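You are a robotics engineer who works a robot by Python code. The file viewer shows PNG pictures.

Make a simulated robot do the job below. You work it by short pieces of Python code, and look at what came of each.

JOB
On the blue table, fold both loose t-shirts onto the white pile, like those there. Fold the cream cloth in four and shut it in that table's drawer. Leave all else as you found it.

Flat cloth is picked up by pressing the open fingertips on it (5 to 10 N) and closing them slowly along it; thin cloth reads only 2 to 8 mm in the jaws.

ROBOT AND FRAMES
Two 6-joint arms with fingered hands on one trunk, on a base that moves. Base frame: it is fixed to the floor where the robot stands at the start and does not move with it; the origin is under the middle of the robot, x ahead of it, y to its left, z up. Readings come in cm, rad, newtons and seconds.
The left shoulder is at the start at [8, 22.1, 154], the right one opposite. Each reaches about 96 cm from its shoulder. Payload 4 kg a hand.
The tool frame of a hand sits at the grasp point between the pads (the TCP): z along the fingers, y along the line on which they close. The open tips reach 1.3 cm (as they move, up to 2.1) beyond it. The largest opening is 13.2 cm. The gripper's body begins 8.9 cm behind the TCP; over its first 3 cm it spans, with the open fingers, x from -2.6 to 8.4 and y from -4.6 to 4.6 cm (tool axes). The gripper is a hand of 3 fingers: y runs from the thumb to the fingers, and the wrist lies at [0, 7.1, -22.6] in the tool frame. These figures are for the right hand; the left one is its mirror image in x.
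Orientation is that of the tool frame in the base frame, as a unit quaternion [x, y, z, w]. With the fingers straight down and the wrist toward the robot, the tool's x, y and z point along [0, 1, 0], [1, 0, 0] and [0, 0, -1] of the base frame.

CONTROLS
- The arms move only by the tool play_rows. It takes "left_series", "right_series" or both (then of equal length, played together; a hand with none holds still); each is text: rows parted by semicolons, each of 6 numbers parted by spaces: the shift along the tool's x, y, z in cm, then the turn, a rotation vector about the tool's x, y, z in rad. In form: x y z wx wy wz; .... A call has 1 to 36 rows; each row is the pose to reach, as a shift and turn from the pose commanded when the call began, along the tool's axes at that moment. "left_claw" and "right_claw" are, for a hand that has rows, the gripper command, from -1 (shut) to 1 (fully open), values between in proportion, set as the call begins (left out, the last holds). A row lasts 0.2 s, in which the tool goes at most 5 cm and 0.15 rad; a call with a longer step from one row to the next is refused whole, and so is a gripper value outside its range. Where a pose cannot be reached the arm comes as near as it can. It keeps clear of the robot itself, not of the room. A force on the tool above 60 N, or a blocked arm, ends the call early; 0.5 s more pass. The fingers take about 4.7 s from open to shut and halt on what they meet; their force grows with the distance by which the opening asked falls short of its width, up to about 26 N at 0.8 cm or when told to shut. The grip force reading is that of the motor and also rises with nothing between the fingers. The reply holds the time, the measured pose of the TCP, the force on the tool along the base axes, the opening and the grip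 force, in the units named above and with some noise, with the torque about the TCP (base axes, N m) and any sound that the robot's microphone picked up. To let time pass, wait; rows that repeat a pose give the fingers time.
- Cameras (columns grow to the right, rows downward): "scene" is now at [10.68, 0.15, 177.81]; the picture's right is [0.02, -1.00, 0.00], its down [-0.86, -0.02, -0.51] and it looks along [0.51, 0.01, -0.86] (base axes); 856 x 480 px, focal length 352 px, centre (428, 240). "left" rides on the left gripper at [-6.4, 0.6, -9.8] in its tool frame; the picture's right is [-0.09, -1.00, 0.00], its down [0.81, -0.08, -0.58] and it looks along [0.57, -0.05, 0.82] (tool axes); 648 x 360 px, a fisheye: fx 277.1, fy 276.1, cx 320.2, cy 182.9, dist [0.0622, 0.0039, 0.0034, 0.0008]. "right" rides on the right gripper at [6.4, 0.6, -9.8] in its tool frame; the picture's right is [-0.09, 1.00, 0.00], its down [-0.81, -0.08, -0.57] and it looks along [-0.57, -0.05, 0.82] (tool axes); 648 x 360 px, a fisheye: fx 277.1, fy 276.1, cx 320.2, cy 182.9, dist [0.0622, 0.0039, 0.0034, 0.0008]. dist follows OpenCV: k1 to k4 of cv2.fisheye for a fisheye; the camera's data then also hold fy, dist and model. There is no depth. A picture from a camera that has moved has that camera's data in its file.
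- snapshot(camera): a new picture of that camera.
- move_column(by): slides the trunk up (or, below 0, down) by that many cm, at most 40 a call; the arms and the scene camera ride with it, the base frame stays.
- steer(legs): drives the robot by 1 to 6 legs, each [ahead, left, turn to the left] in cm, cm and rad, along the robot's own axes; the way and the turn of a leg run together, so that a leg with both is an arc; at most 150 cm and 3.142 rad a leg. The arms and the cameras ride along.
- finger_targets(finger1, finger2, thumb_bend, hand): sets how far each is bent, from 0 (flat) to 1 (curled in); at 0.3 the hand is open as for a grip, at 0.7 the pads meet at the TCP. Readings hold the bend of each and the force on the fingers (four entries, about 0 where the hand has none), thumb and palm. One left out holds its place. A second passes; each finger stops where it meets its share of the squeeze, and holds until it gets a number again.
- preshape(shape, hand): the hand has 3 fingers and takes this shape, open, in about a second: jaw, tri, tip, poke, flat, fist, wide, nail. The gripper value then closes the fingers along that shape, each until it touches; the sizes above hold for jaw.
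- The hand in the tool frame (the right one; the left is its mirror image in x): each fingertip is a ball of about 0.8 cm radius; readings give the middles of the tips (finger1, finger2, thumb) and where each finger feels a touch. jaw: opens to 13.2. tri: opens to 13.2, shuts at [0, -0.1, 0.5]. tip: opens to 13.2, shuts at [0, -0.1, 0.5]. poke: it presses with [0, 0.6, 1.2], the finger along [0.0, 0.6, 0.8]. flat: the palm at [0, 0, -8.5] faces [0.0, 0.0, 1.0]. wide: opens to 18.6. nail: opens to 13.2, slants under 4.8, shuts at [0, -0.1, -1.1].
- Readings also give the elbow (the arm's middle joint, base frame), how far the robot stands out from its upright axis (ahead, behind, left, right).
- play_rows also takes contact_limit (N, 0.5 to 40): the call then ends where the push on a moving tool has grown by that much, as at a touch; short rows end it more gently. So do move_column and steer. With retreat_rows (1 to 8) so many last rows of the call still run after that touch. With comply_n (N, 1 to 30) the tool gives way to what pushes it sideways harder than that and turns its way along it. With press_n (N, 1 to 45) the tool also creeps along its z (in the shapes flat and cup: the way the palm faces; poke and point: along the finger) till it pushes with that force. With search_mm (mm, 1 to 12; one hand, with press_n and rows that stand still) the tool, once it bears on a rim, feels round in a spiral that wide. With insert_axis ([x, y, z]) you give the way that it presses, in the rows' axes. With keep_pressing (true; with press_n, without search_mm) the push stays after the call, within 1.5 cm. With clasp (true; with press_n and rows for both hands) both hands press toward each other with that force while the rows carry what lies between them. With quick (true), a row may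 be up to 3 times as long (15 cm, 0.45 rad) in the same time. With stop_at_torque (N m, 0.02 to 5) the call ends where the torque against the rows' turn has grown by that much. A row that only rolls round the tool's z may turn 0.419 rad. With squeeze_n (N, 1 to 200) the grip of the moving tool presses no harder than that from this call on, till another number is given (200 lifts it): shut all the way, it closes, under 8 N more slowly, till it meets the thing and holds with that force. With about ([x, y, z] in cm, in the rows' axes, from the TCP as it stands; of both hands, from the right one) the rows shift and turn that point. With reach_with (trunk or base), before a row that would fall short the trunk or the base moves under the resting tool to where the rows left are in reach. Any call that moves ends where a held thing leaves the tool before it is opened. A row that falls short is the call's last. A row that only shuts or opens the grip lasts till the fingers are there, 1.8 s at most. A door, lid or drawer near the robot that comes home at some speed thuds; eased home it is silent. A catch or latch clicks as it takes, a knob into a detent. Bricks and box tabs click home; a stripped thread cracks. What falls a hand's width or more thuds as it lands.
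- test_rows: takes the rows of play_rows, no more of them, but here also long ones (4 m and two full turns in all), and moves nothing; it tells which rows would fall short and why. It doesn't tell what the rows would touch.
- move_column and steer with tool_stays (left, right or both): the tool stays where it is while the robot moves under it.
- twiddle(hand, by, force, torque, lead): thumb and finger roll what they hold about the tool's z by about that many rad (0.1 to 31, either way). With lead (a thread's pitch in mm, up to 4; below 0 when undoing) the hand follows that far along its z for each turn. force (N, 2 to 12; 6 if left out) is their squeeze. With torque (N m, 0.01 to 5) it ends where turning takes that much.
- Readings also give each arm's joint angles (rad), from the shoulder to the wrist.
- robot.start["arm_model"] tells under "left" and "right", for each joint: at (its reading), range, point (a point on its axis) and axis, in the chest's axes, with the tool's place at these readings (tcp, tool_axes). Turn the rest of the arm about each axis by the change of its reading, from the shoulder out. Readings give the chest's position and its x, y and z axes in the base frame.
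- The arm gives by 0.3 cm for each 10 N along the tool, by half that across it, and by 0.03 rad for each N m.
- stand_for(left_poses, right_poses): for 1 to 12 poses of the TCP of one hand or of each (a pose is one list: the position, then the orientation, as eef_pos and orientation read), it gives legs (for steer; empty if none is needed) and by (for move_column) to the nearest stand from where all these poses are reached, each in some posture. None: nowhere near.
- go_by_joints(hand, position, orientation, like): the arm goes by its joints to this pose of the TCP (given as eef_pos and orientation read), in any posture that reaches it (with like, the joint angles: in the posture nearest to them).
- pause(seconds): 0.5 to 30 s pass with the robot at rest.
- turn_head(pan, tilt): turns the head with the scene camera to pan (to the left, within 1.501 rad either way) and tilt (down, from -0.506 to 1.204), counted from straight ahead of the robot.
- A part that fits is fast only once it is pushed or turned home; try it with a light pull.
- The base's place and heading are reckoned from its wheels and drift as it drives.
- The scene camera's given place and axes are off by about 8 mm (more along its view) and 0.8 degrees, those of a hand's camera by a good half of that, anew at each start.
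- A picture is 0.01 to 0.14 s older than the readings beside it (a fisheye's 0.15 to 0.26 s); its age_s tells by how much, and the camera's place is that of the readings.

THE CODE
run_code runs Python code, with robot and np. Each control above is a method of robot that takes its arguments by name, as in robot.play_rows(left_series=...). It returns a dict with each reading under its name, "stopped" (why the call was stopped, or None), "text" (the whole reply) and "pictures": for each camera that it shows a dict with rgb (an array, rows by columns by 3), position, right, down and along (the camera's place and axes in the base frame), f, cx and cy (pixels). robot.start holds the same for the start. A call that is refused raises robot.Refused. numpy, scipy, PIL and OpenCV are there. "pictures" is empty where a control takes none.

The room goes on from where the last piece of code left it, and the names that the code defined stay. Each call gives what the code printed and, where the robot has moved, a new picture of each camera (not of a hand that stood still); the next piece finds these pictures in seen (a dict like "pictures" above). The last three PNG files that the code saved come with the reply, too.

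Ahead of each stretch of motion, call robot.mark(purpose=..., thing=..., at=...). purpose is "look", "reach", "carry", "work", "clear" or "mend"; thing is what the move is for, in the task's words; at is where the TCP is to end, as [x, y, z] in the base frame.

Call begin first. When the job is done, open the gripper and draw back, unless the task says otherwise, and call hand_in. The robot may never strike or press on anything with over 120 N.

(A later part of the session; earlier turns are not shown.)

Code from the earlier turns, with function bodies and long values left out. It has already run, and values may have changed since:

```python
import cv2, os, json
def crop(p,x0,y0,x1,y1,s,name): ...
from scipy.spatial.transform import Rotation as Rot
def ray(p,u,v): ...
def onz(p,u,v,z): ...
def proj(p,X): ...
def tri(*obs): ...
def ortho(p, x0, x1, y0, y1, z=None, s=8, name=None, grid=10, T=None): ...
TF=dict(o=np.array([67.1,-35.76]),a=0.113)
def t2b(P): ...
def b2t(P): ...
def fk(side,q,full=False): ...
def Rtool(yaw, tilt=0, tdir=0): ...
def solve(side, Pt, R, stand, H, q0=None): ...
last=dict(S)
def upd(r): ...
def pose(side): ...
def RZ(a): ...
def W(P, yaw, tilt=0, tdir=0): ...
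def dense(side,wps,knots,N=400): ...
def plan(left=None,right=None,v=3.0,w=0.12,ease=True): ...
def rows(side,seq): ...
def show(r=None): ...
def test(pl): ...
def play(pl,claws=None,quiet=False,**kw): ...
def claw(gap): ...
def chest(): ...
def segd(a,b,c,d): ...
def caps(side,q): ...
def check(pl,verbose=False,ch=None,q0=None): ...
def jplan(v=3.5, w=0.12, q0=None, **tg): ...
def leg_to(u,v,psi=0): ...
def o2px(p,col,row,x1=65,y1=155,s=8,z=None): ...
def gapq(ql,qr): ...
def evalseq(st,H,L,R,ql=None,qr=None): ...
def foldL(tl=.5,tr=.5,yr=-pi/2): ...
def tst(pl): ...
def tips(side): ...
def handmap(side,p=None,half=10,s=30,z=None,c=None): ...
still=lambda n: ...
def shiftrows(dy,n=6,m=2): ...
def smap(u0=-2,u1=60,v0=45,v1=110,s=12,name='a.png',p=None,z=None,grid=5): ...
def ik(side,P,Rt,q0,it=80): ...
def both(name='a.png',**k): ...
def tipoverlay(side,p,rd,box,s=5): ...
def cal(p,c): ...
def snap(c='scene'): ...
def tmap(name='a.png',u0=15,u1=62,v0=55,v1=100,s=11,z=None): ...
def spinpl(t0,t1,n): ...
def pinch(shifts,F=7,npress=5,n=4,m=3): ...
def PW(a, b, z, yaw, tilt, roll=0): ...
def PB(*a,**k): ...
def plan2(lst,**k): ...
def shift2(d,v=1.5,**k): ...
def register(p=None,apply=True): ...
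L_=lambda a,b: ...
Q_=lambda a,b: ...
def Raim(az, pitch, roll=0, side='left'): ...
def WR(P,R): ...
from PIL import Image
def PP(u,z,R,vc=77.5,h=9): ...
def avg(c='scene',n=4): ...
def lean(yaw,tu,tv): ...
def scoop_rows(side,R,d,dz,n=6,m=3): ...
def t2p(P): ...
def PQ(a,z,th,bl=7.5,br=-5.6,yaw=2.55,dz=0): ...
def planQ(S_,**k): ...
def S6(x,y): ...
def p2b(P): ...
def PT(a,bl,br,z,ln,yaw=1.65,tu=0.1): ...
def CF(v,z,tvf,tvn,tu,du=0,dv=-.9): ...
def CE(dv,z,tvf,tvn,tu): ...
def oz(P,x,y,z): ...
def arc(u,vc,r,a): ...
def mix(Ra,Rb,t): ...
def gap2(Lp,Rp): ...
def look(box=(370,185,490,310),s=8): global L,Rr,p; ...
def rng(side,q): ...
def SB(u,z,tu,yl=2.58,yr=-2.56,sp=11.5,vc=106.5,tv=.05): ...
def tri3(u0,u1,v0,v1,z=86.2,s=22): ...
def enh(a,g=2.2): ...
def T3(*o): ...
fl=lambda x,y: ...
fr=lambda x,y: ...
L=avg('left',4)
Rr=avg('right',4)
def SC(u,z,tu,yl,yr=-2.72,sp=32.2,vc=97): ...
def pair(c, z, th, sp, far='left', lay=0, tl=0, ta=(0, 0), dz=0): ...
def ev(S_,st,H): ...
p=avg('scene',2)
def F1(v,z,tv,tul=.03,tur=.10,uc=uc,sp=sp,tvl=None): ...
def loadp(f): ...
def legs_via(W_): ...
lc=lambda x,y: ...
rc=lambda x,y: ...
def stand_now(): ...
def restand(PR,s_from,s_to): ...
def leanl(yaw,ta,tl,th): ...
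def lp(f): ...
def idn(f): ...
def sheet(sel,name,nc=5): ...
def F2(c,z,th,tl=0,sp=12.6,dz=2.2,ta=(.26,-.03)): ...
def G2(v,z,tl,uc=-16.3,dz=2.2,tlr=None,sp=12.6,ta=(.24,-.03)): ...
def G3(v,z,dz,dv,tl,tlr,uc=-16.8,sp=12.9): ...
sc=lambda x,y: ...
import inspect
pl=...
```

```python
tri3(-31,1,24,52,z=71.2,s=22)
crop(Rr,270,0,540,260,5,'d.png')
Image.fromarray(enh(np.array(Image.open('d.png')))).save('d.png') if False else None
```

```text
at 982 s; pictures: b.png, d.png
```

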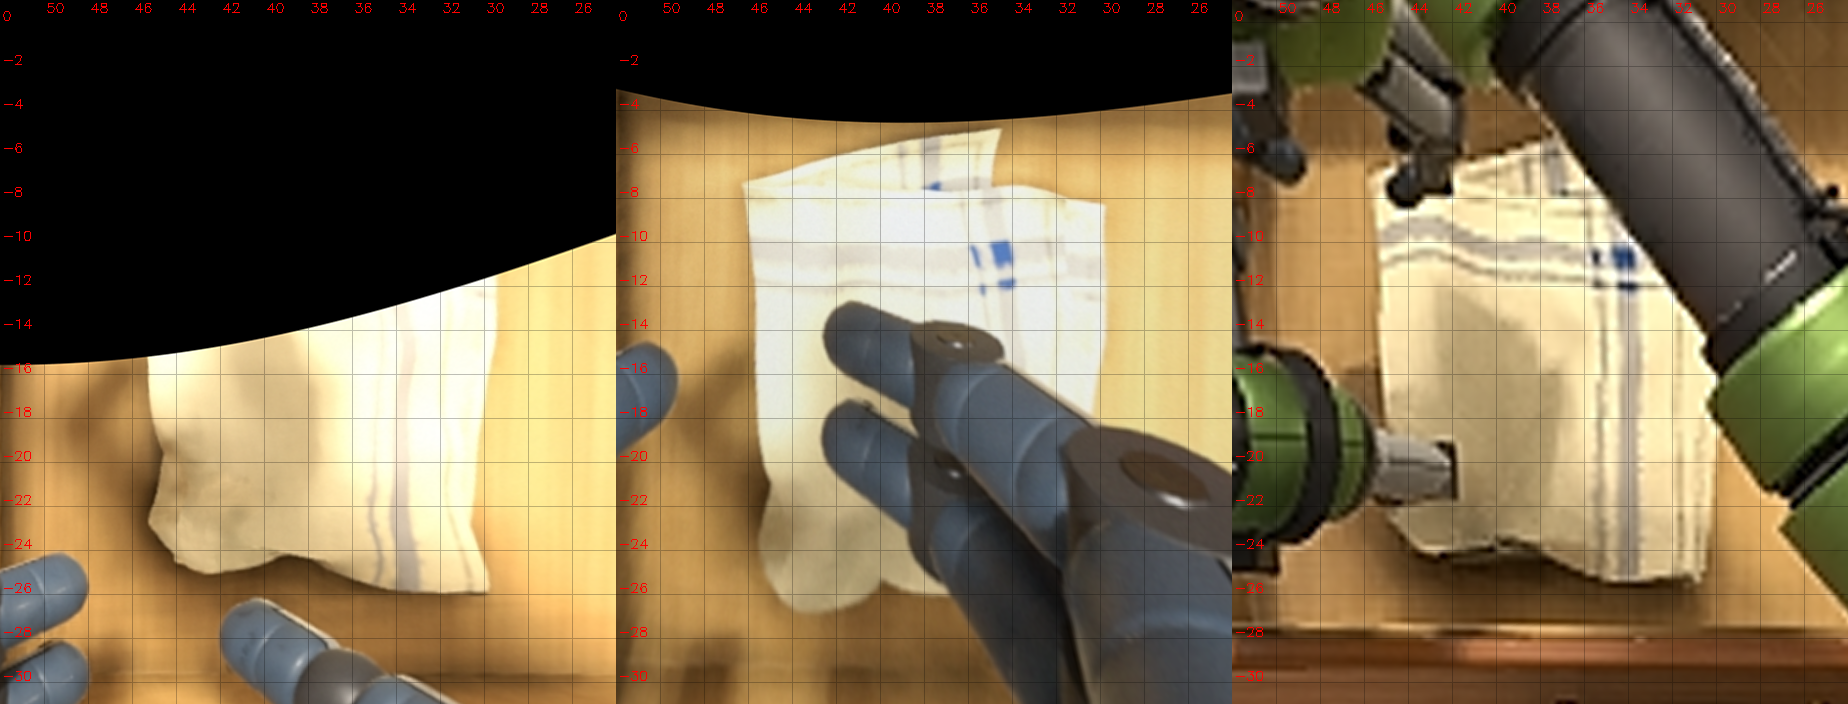

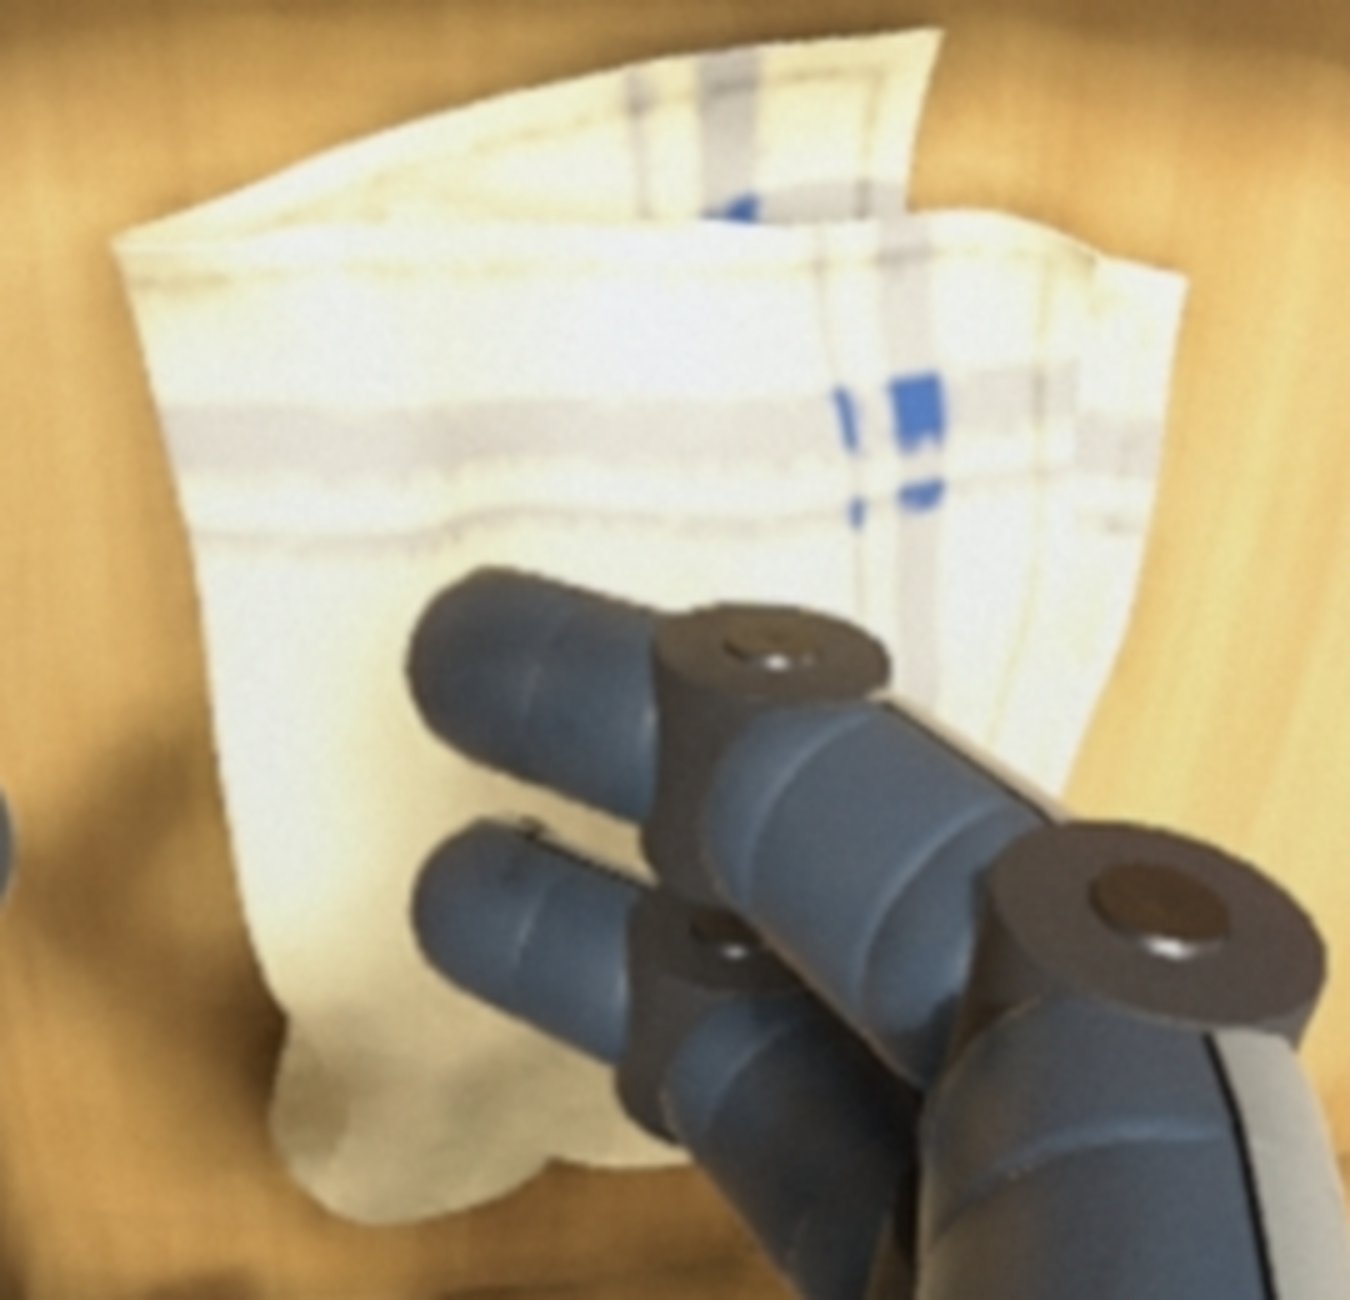

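```python
A=avg('right',6)
o=ortho(A,-15,-3,28,48,s=70,T=t2b,z=70.9,grid=1)
Image.fromarray(enh(o,5)).save('b.png')
for nm,(x,y) in dict(C4=(270+943/5,28/5),C1=(270+1097/5,258/5),C2=(270+1188/5,275/5),X=(270+905/5,212/5)).items():
    print(nm,[oz(A,x,y,z) for z in(70.8,71.2,71.8)])
print(b2t(np.array(A['position'])))
```

```text
C4 [array([-4.9, 34.2, 70.8]), array([-4.9, 34.4, 71.2]), array([-4.9, 34.8, 71.8])]
C1 [array([-8.2, 31.2, 70.8]), array([-8.1, 31.5, 71.2]), array([-8. , 31.9, 71.8])]
C2 [array([-8.4, 29.4, 70.8]), array([-8.3, 29.7, 71.2]), array([-8.2, 30.2, 71.8])]
X [array([-7.6, 34.7, 70.8]), array([-7.5, 34.9, 71.2]), array([-7.5, 35.2, 71.8])]
[-5.03 44.98 90.77]
at 982 s; pictures: b.png
```

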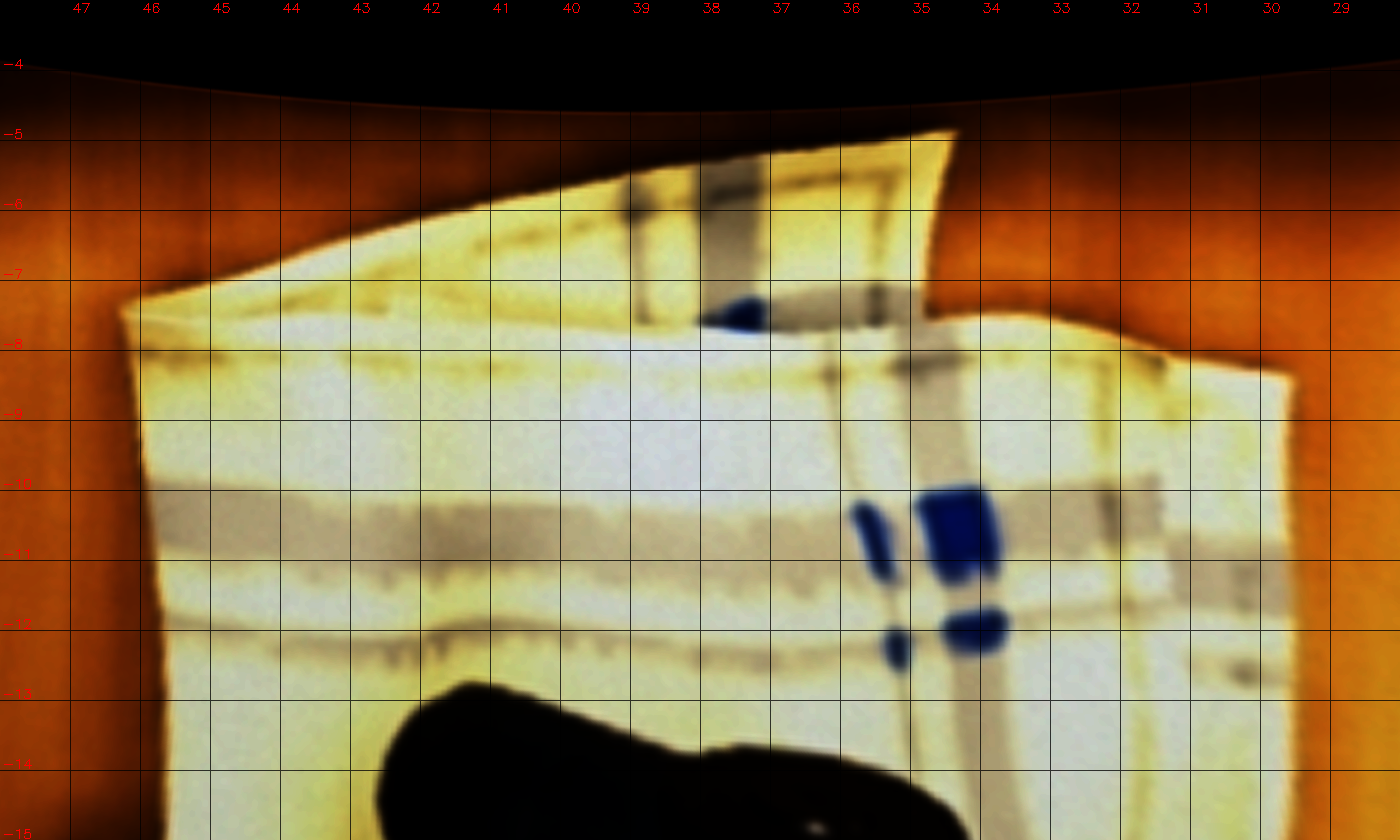

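```python
def tidy_pose(fing,d,yaw,tilt=.3,zc=71.75):
    # finger2 tip centre at fing (u,v), thumb d away along -y; both at the same height
    f2=np.array([-1.2,d/2,.55]);th=np.array([0,-d/2,.45])
    R0=Rtool(yaw);a=R0@(f2-th);a[2]=0;a/=np.linalg.norm(a)
    td=np.arctan2(a[1],a[0])+np.pi/2
    R=Rtool(yaw,tilt,td)
    for _ in range(3):
        w=R@(f2-th);ax=np.cross(a,[0,0,1]);R=Rot.from_rotvec(-ax*np.arcsin(w[2]/np.linalg.norm(w))).as_matrix()@R
    P=np.r_[fing,zc]-R@f2
    return P,R,P+R@th,P+R@np.array([6.4,.6,-9.8]),P+R@np.array([1.2,d/2,.5])
for d in(6.7,3.7):
    print(np.round(tidy_pose((-9.6,30.4),d,-1.93)[0],2),[np.round(x,2) for x in tidy_pose((-9.6,30.4),d,-1.93)[2:]])
P0,R0_,*_=tidy_pose((-9.6,30.4),6.7,-1.93)
for yaw in(0,.6,1.1,1.57):
    print('yaw',yaw)
    pl=plan(left=[WR((-29,49,87),lean((1.57+yaw)/2,.2,0)),WR((-36,47,86),lean(yaw,.25,0)),WR((-36,45,78),lean(yaw,.3,0)),WR((-16,45,77),lean(yaw,.75,0)),WR((1,45,76),lean(yaw,1.15,0))])
    check(pl)
```

```text
[-7.46 33.22 72.4 ] [array([-6.15, 36.27, 71.75]), array([-4.33, 32.17, 83.65]), array([-7.45, 29.63, 72.49])]
[-7.96 31.84 72.39] [array([-7.2 , 33.46, 71.75]), array([-4.5 , 31.22, 83.57]), array([-7.43, 29.64, 72.45])]
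yaw 0
left rows 31 maxerr 14.07@10 margins [1.49 0.56 0.02 2.1  0.   1.56] qend [-0.17 -0.06  0.    1.58 -0.09 -1.07  0.2 ] maxdq 0.13
arm gap min -7.0@28
yaw 0.6
left rows 26 maxerr 7.01@6 margins [1.66 0.49 0.06 2.1  0.   1.55] qend [-0.05 -0.08  0.    1.57  0.42 -0.96  0.29] maxdq 0.15
arm gap min -7.2@25
yaw 1.1
left rows 23 maxerr 0.89@3 margins [1.61 0.42 0.05 1.99 0.   1.54] qend [ 0.01 -0.1   0.    1.51  0.87 -0.85  0.31] maxdq 0.13
arm gap min -7.1@20
yaw 1.57
left rows 23 maxerr 0.02@6 margins [1.55 0.33 0.04 1.5  0.15 1.49] qend [ 0.04 -0.11  0.    1.43  1.36 -0.74  0.26] maxdq 0.15
arm gap min -7.2@20
at 982 s; pictures: none, as the robot has not moved
```

```python
P0,R0_,*_=tidy_pose((-9.6,30.4),6.7,-1.93)
pl=plan(right=[WR((-8.8,37,78),Rot.from_rotvec(Rot.from_matrix(R0_@lean(-1.57,0,-.05).T).as_rotvec()*.75).as_matrix()@lean(-1.57,0,-.05)),WR(P0+[0,0,1.1],R0_)],v=2.2,w=.1)
check(pl)
for P,R in pl['right']: print(np.round(b2t(P),1),np.round(b2t(P+R@np.array([6.4,.6,-9.8])),1))
if tst(pl):
    robot.mark(purpose='reach',thing='cream cloth',at=list(pl['right'][-1][0]))
    play(pl,claws=dict(right=claw(5.1)))
print(last['right_fingertips'])
Rr=avg('right',3);Image.fromarray(enh(np.array(Image.fromarray(Rr['rgb'].astype(np.uint8)).resize((1620,900),Image.LANCZOS)),2.5)).save('a.png')
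```

```text
right rows 10 maxerr 0.01@0 margins [1.2  1.29 1.03 2.37 0.69 0.67] qend [-0.58  0.14  0.    1.46  0.22 -0.94  2.32] maxdq 0.06
arm gap min 3.0@0
[-10.8  44.6  80.9] [-4.6 44.3 90.8]
[-10.4  42.8  80.6] [-4.6 42.4 90.8]
[-10.   41.1  80.1] [-4.6 40.5 90.5]
[-9.5 39.5 79.4] [-4.7 38.7 90. ]
[-9.1 37.9 78.5] [-4.7 37.  89.4]
[-8.6 36.4 77.6] [-4.7 35.5 88.6]
[-8.2 35.1 76.3] [-4.6 34.1 87.4]
[-7.8 34.1 74.9] [-4.4 33.  86.1]
[-7.6 33.5 74. ] [-4.4 32.4 85.2]
[-7.5 33.2 73.5] [-4.3 32.2 84.7]
['every row is in reach']
t 984.9 stopped: None
  left T [-24.48  45.99  80.99] yaw 1.57 z [ 0.22 -0.05 -0.98] F [0.1, -0.4, 0.4] gap 2.99 gf 0.0 ff [0.0, 0.0, 0.0, 0.0, 0.1, 0.1]
  right T [-7.46 33.13 73.54] yaw -1.94 z [ 0.25 -0.16 -0.95] F [-0.1, -1.0, -0.1] gap 5.1 gf 0.0 ff [0.0, 0.0, 0.0, 0.0, 0.0, 0.1]
  | right joints allow a turn about the tool's z of: [0.349, -2.269] | stops so far: 2
[[1.18, 3.32, 0.5], [-1.21, 3.32, 0.46], [0.01, -3.46, 0.41]]
at 985 s; pictures: scene, right, a.png
```

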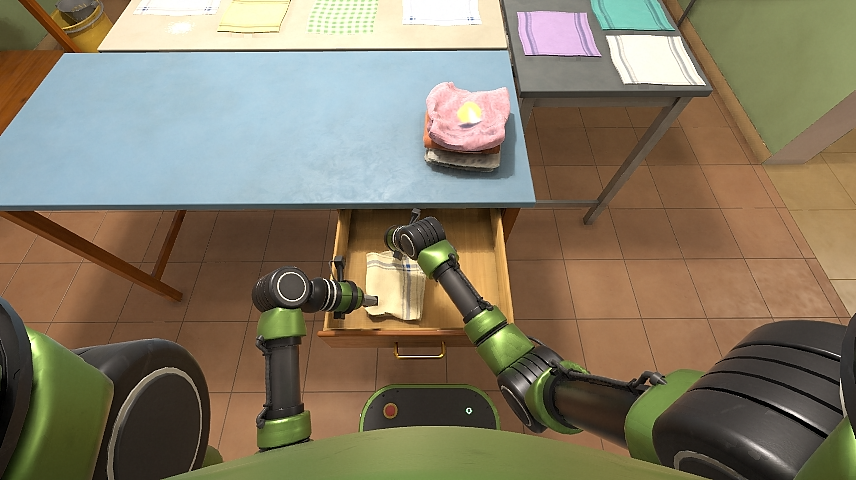

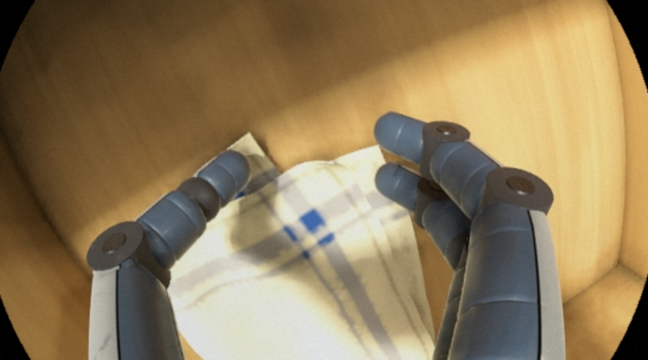

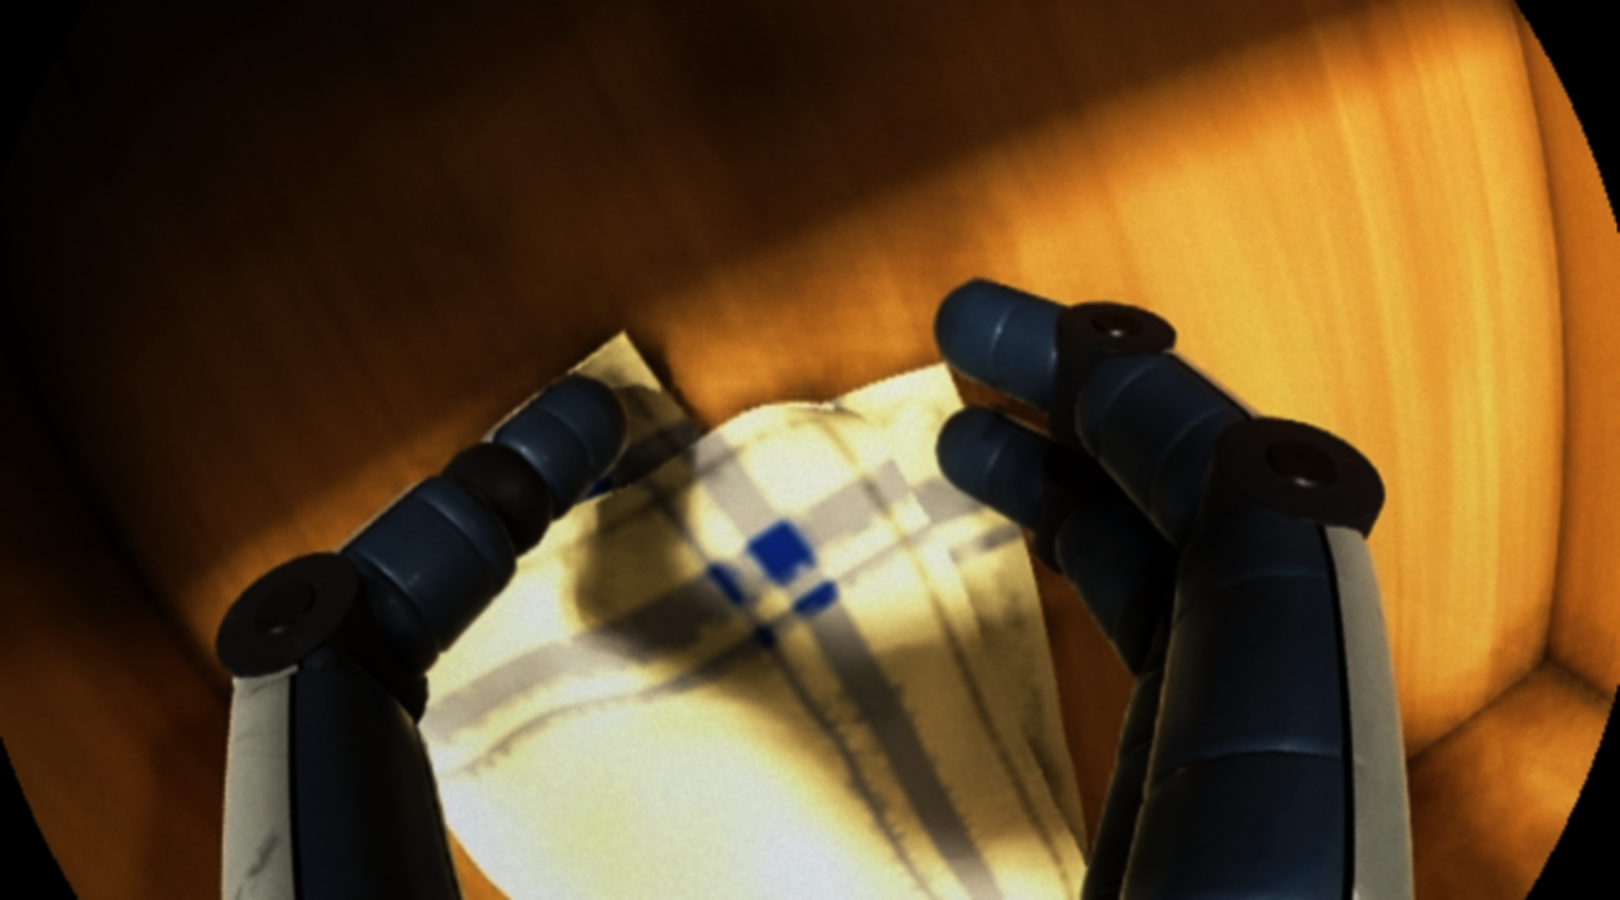

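```python
P,R=pose('right')
tp=[b2t(P+R@np.array(t)) for t in last['right_fingertips']];print(np.round(tp,2))
o=ortho(Rr,-14,-2,26,42,s=70,T=t2b,z=71.0,grid=1).astype(np.uint8).copy()
for t in tp: cv2.circle(o,(int((42-t[1])*70),int((-2-t[0])*70)),56,(255,0,0),2)
Image.fromarray(o).save('b.png')
for nm,a,b in [('C4',(270+943/5,28/5),(624/2.5,331/2.5)),('C2',(270+1188/5,275/5),(946/2.5,364/2.5)),('blue',(270+916/5,408/5),(782/2.5,552/2.5))]:
    print(nm,T3([(A,*a),(Rr,*b)]) if False else '')
```

```text
[[-7.46 29.57 73.63]
 [-9.62 30.35 72.97]
 [-6.12 36.28 72.92]]
C4 
C2 
blue 
at 985 s; pictures: b.png
```

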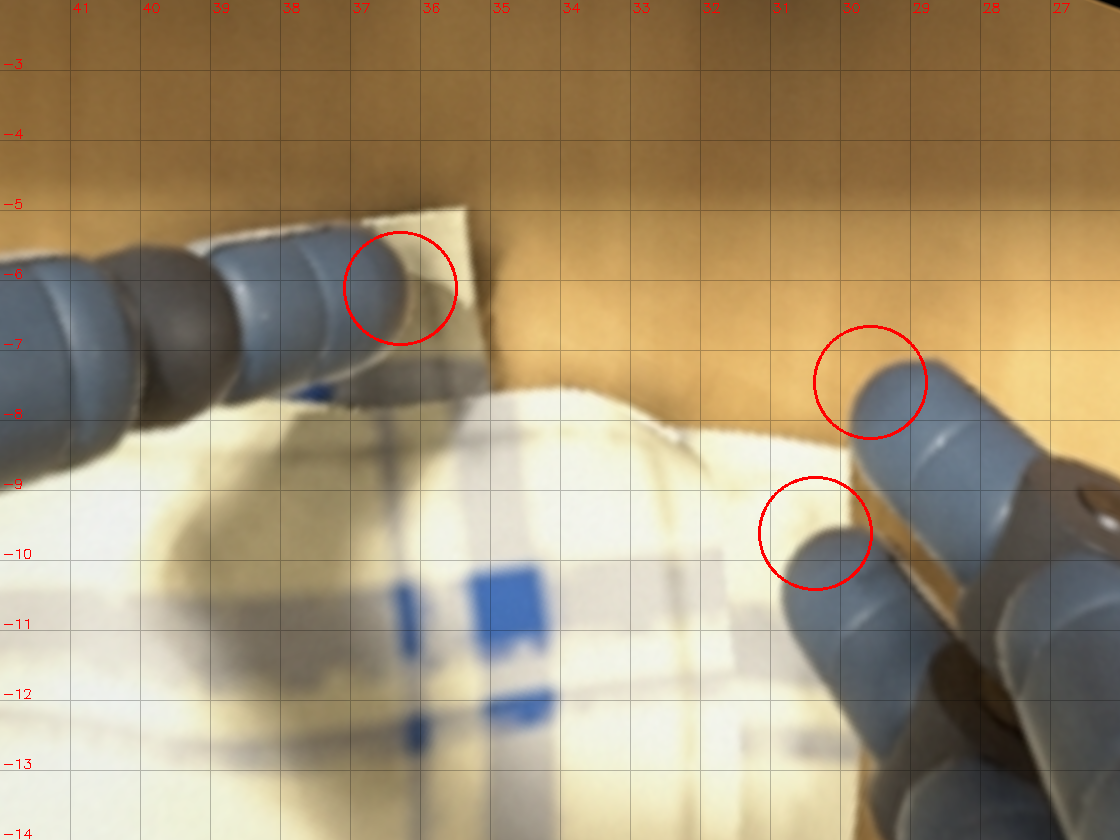

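```python
P0,R0_,*_=tidy_pose((-9.6,30.75),6.75,-1.93)
pl=plan(right=[WR(P0+[0,0,.15],R0_)],v=.3,ease=False)
robot.mark(purpose='work',thing='cream cloth',at=list(pl['right'][-1][0]))
play(pl,contact_limit=8)
r=upd(robot.play_rows(right_series=still(6),press_n=6));show(r)
print(last['right_fingertips'])
Rr=avg('right',2);Image.fromarray(Rr['rgb'].astype(np.uint8)).resize((1620,900),Image.LANCZOS).save('a.png')
```

```text
t 986.2 stopped: None
  left T [-24.48  46.    80.99] yaw 1.57 z [ 0.22 -0.05 -0.98] F [0.2, -0.4, 0.5] gap 2.99 gf 0.0 ff [0.0, 0.0, 0.0, 0.1, 0.0, 0.0]
  right T [-7.45 33.57 72.62] yaw -1.94 z [ 0.25 -0.16 -0.95] F [-0.6, -1.5, -0.1] gap 5.1 gf 0.0 ff [0.0, 0.0, 0.0, 0.0, 0.0, 0.0]
  | right joints allow a turn about the tool's z of: [0.349, -5.585] | stops so far: 2
t 987.8 stopped: None
  left T [-24.51  46.    80.99] yaw 1.57 z [ 0.22 -0.05 -0.98] F [0.2, -0.7, 0.4] gap 2.99 gf 0.0 ff [0.0, 0.0, 0.1, 0.1, 0.0, 0.0]
  right T [-7.23 33.57 72.03] yaw -1.93 z [ 0.25 -0.16 -0.95] F [-2.0, -0.4, 5.9] gap 5.02 gf 0.0 ff [0.0, 0.0, 0.1, 0.1, 6.1, 0.1]
  | left_mean force: [0.13, -0.42, 0.4] | right_mean force: [-1.62, -0.65, 2.94] | right_touch: [-, -, [-0.51, -3.65, 1.42]] | right joints allow a turn about the tool's z of: [0.349, -5.585] | stops so far: 2
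[[1.18, 3.32, 0.5], [-1.21, 3.32, 0.46], [0.03, -3.43, 0.45]]
at 988 s; pictures: scene, right, a.png
```

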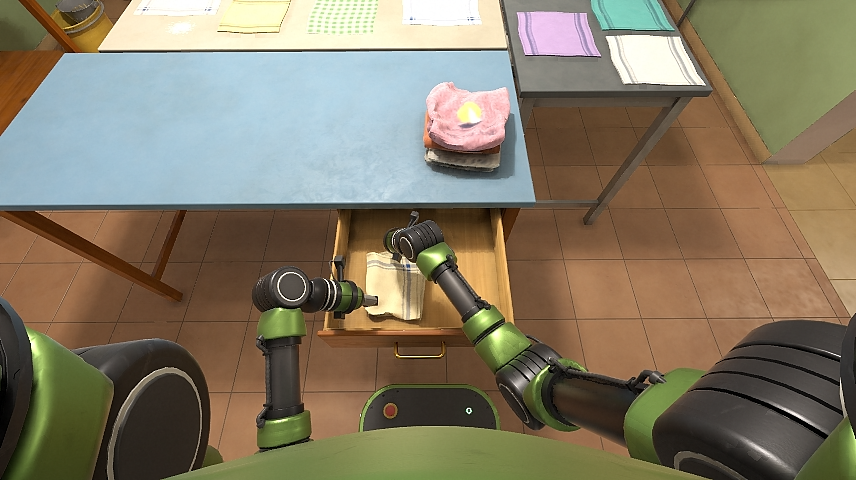

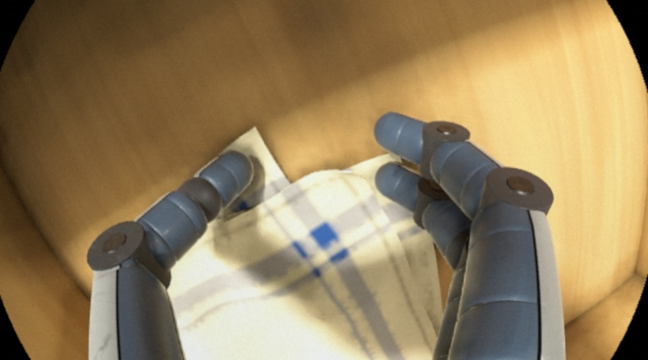

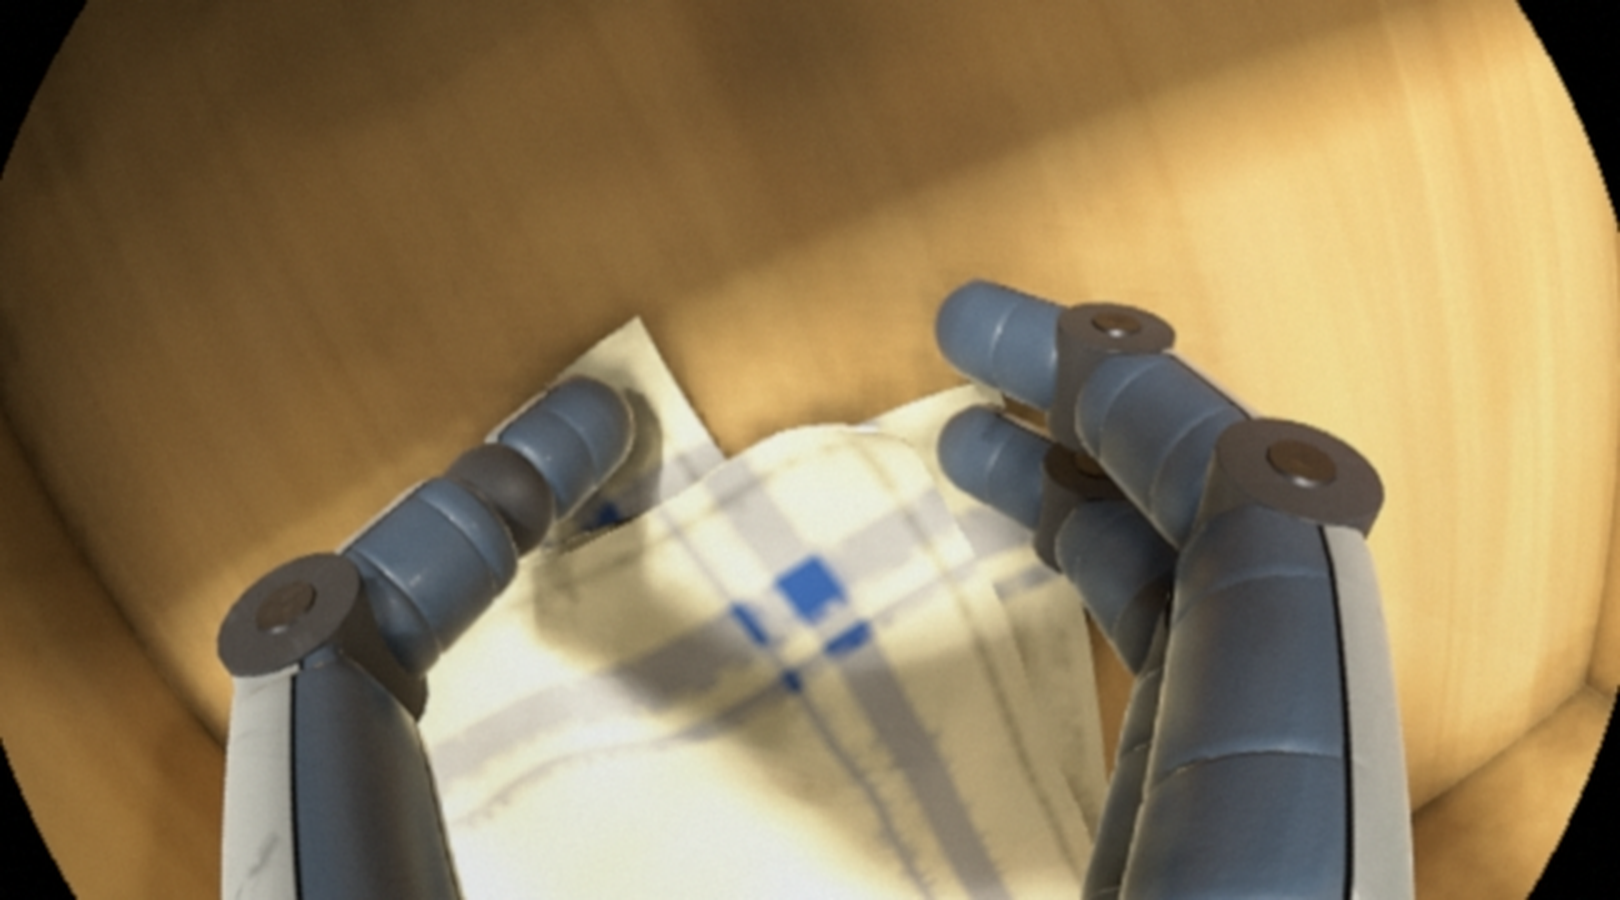

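```python
r=upd(robot.play_rows(right_series=';'.join('0 0 0 %.4f 0 0'%(0.035*min(1,(i+1)/3)) for i in range(5)),about=[0,-3.5,1.2],press_n=7));show(r)
print(last['right_fingertips'])
```

```text
t 989.1 stopped: None
  left T [-24.5   45.98  81.  ] yaw 1.57 z [ 0.22 -0.05 -0.98] F [0.2, -0.4, 0.5] gap 2.99 gf 0.0 ff [0.0, 0.0, 0.0, 0.0, 0.1, 0.1]
  right T [-7.21 33.52 71.99] yaw -1.93 z [ 0.26 -0.13 -0.96] F [-2.2, -2.4, 7.7] gap 5.13 gf 0.0 ff [0.0, 4.5, 0.1, 0.0, 2.1, 0.1]
  | left_mean force: [0.12, -0.45, 0.39] | right_mean force: [-2.08, -2.07, 7.29] | right_touch: [-, [-1.6, 3.45, 1.43], [-0.5, -3.94, 1.49]] | right joints allow a turn about the tool's z of: [0.349, -5.585] | stops so far: 2
[[1.18, 3.32, 0.5], [-1.21, 3.32, 0.46], [-0.03, -3.44, 0.46]]
at 989 s; pictures: scene
```

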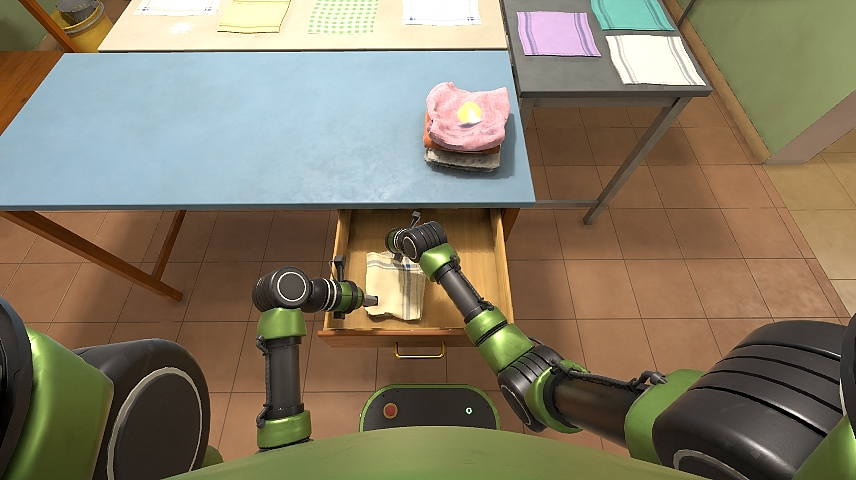

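```python
P,R=pose('right');yz=R[2,1];print('yz',yz)
th=-(2.8*yz+0.03)/4.0;print(th)
n=5
ser=';'.join('0 %.3f 0 %.4f 0 0'%(1.4*k,th*k) for k in [min(1,(i+1)/n) for i in range(n+2)])
r=upd(robot.play_rows(right_series=ser,about=[-1.2,2.0,1.2],right_claw=claw(2.3),press_n=7));show(r)
print(last['right_fingertips'])
Rr=avg('right',2);Image.fromarray(Rr['rgb'].astype(np.uint8)).resize((1620,900),Image.LANCZOS).save('a.png')
```

```text
yz 0.0344234629492151
-0.03159642406445057
t 990.9 stopped: stopped in row 7 (right hand): the held thing left the tool; the commanded pose is now the measured one
  left T [-24.48  46.02  81.  ] yaw 1.57 z [ 0.22 -0.05 -0.98] F [0.1, -0.3, 0.5] gap 2.99 gf 0.1 ff [0.0, 0.1, 0.0, 0.0, 0.0, 0.1]
  right T [-7.59 32.37 72.02] yaw -1.94 z [ 0.25 -0.16 -0.96] F [-0.2, -0.1, 4.1] gap 2.24 gf 0.0 ff [0.0, 3.8, 0.1, 0.0, 0.1, 0.0]
  | left_mean force: [0.07, -0.39, 0.34] | right_mean force: [-0.69, -1.23, 1.45] | right_touch: [-, [-1.61, 1.67, 1.37], -] | right joints allow a turn about the tool's z of: [0.349, -5.585] | stops so far: 2 | stopped in row 7 (right hand): the held thing left the tool; the commanded pose is now the measured one
[[1.19, 1.97, 0.47], [-1.26, 1.73, 0.56], [0.07, -2.05, 0.38]]
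at 991 s; pictures: scene, right, a.png
```

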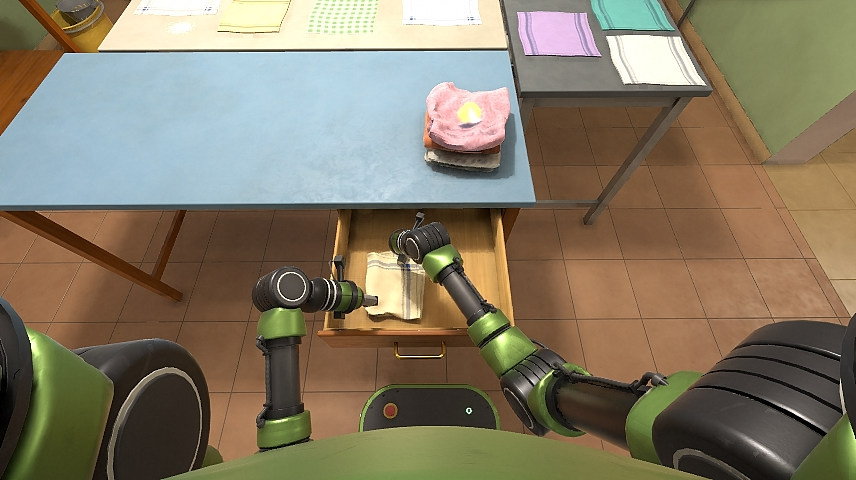

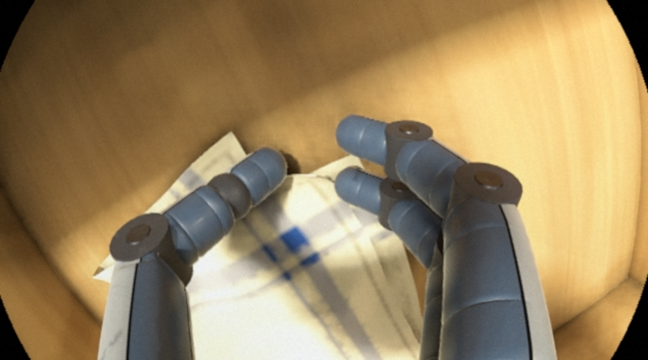

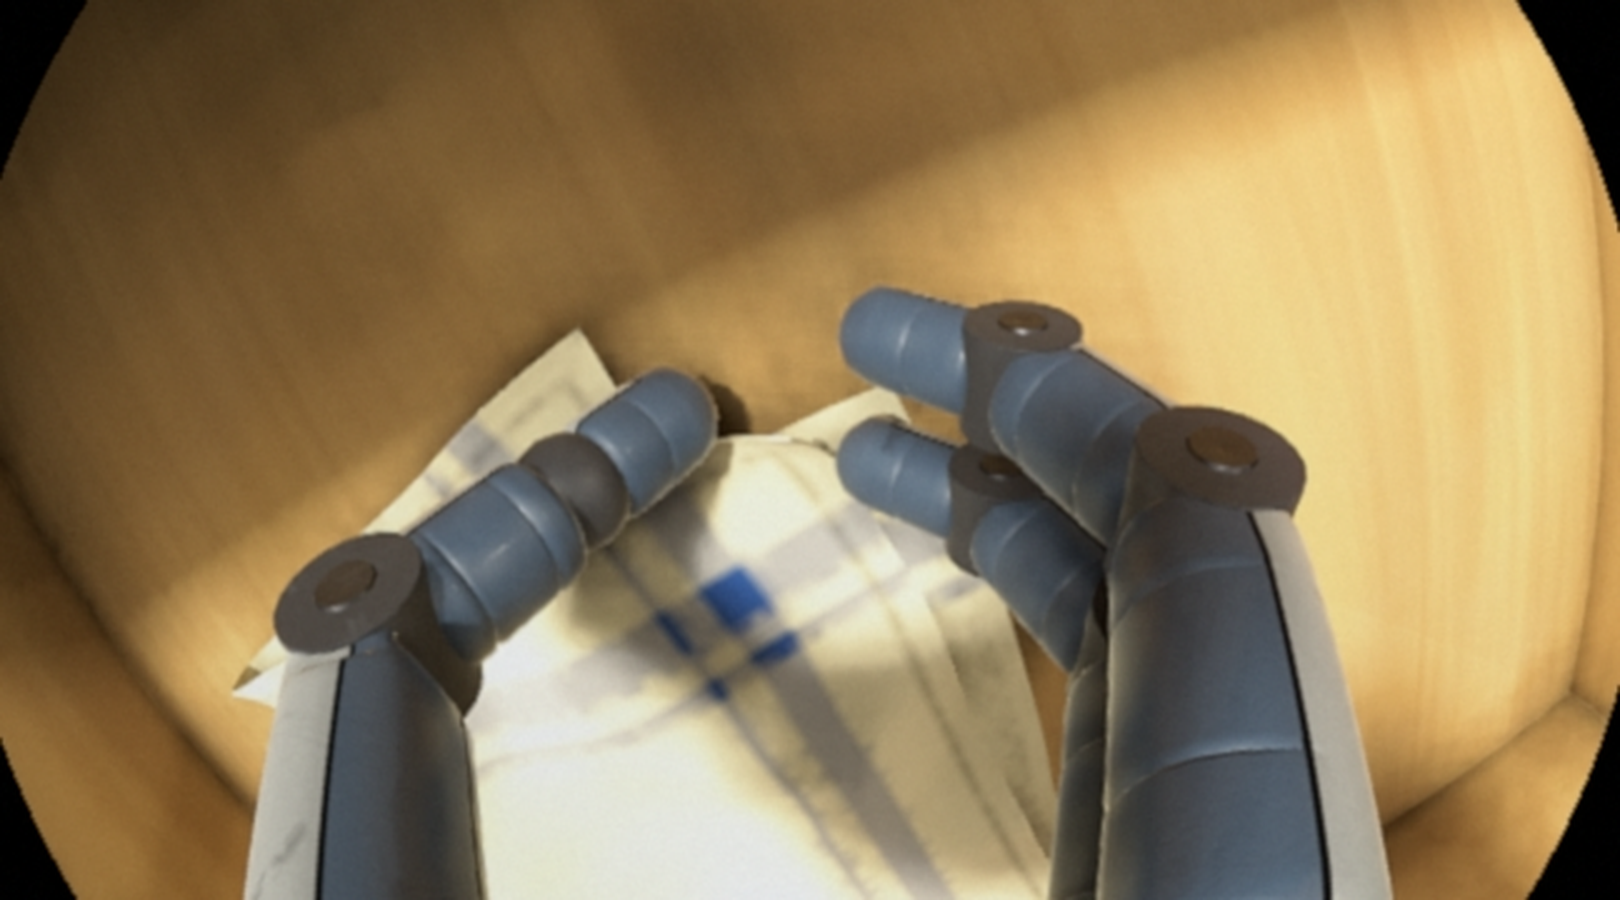

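```python
print('C4',oz(Rr,580/2.5,328/2.5,72.0),'C2',oz(Rr,890/2.5,385/2.5,71.0))
P,R=pose('right');Rt=RZ(-TF['a'])@R;Pt=b2t(P)
P0,R0_,*_=tidy_pose((-9.7,31.0),7.1,-1.93)
R1_=R0_@Rot.from_rotvec([0.02,0,0]).as_matrix()
robot.mark(purpose='mend',thing='cream cloth',at=list(WR(P0,R1_)[0]))
pl=plan(right=[WR(Pt+[0,0,1.6],Rt)],v=.8,ease=False);play(pl,quiet=True)
pl=plan(right=[WR(P0+[0,0,1.2],R1_)],v=.3,ease=False);play(pl,claws=dict(right=claw(5.5)))
Rr=avg('right',2)
P,R=pose('right')
tp=[b2t(P+R@np.array(t)) for t in last['right_fingertips']];print(np.round(tp,2))
o=ortho(Rr,-14,-2,26,42,s=70,T=t2b,z=71.0,grid=1).astype(np.uint8).copy()
for t in tp: cv2.circle(o,(int((42-t[1])*70),int((-2-t[0])*70)),56,(255,0,0),2)
Image.fromarray(o).save('b.png')
```

```text
C4 [-4.7 34.6 72. ] C2 [-8.1 30.4 71. ]
t 993.9 stopped: None
  left T [-24.48  46.    80.98] yaw 1.57 z [ 0.22 -0.05 -0.98] F [0.2, -0.4, 0.4] gap 2.99 gf 0.1 ff [0.0, 0.1, 0.1, 0.0, 0.0, 0.0]
  right T [-7.45 34.05 73.62] yaw -1.93 z [ 0.25 -0.14 -0.96] F [-1.0, -1.3, 0.1] gap 5.46 gf 0.0 ff [0.0, 0.1, 0.0, 0.0, 0.0, 0.0]
  | right joints allow a turn about the tool's z of: [0.349, -3.84] | stops so far: 2
[[-7.43 30.33 73.56]
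 [-9.6  31.14 72.98]
 [-6.08 37.47 73.13]]
at 994 s; pictures: scene, right, b.png
```

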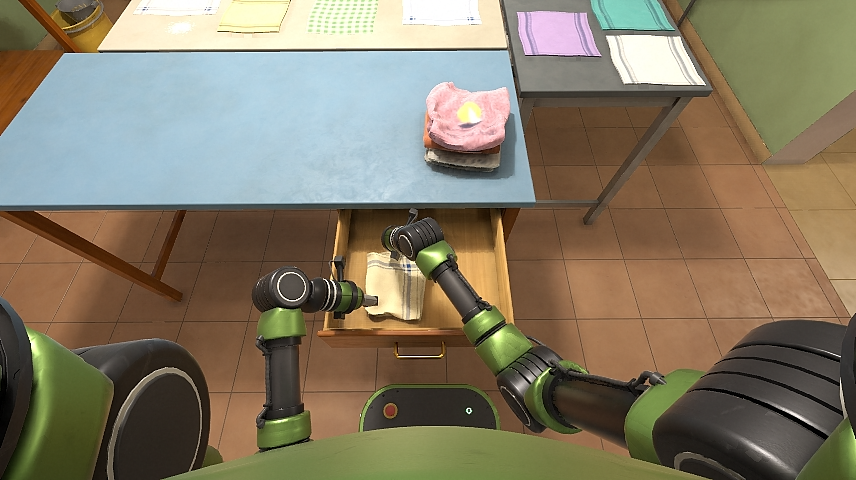

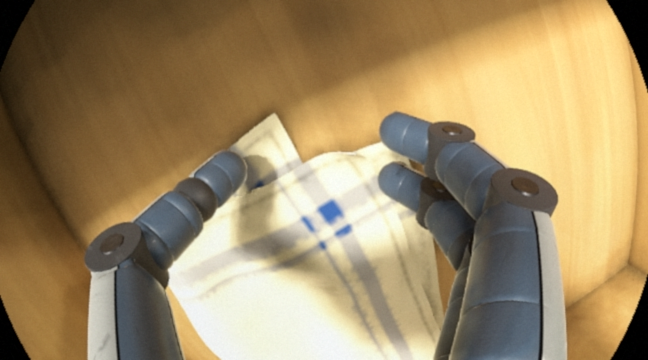

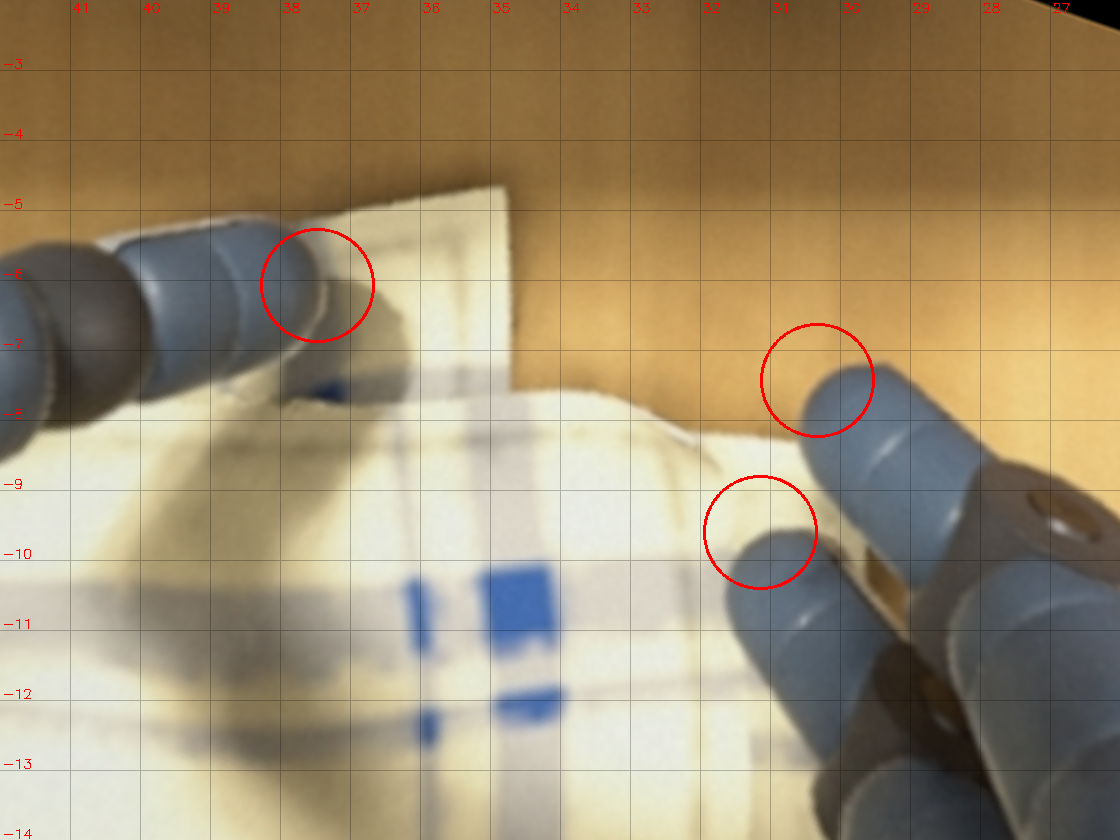

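```python
P,R=pose('right');Pt=b2t(P)
pl=plan(right=[WR(Pt+[0,-.1,-1.3],R1_)],v=.4,ease=False);play(pl,quiet=True)
r=upd(robot.play_rows(right_series=still(5),press_n=10));show(r);print(last['right_fingertips'])
```

```text
t 996.9 stopped: None
  left T [-24.54  45.99  80.99] yaw 1.57 z [ 0.22 -0.05 -0.98] F [0.0, -0.3, 0.3] gap 2.99 gf 0.0 ff [0.1, 0.0, 0.1, 0.1, 0.0, 0.0]
  right T [-7.25 34.02 71.96] yaw -1.93 z [ 0.25 -0.14 -0.96] F [-3.2, -1.6, 10.9] gap 5.5 gf 0.0 ff [0.0, 4.7, 0.0, 0.1, 4.5, 0.0]
  | left_mean force: [0.12, -0.37, 0.38] | right_mean force: [-2.12, -1.59, 6.23] | right_touch: [-, [-1.61, 3.63, 1.38], [-0.54, -3.9, 1.33]] | right joints allow a turn about the tool's z of: [0.349, -5.585] | stops so far: 2
[[1.21, 3.47, 0.59], [-1.18, 3.53, 0.54], [-0.02, -3.63, 0.43]]
at 997 s; pictures: scene, right
```

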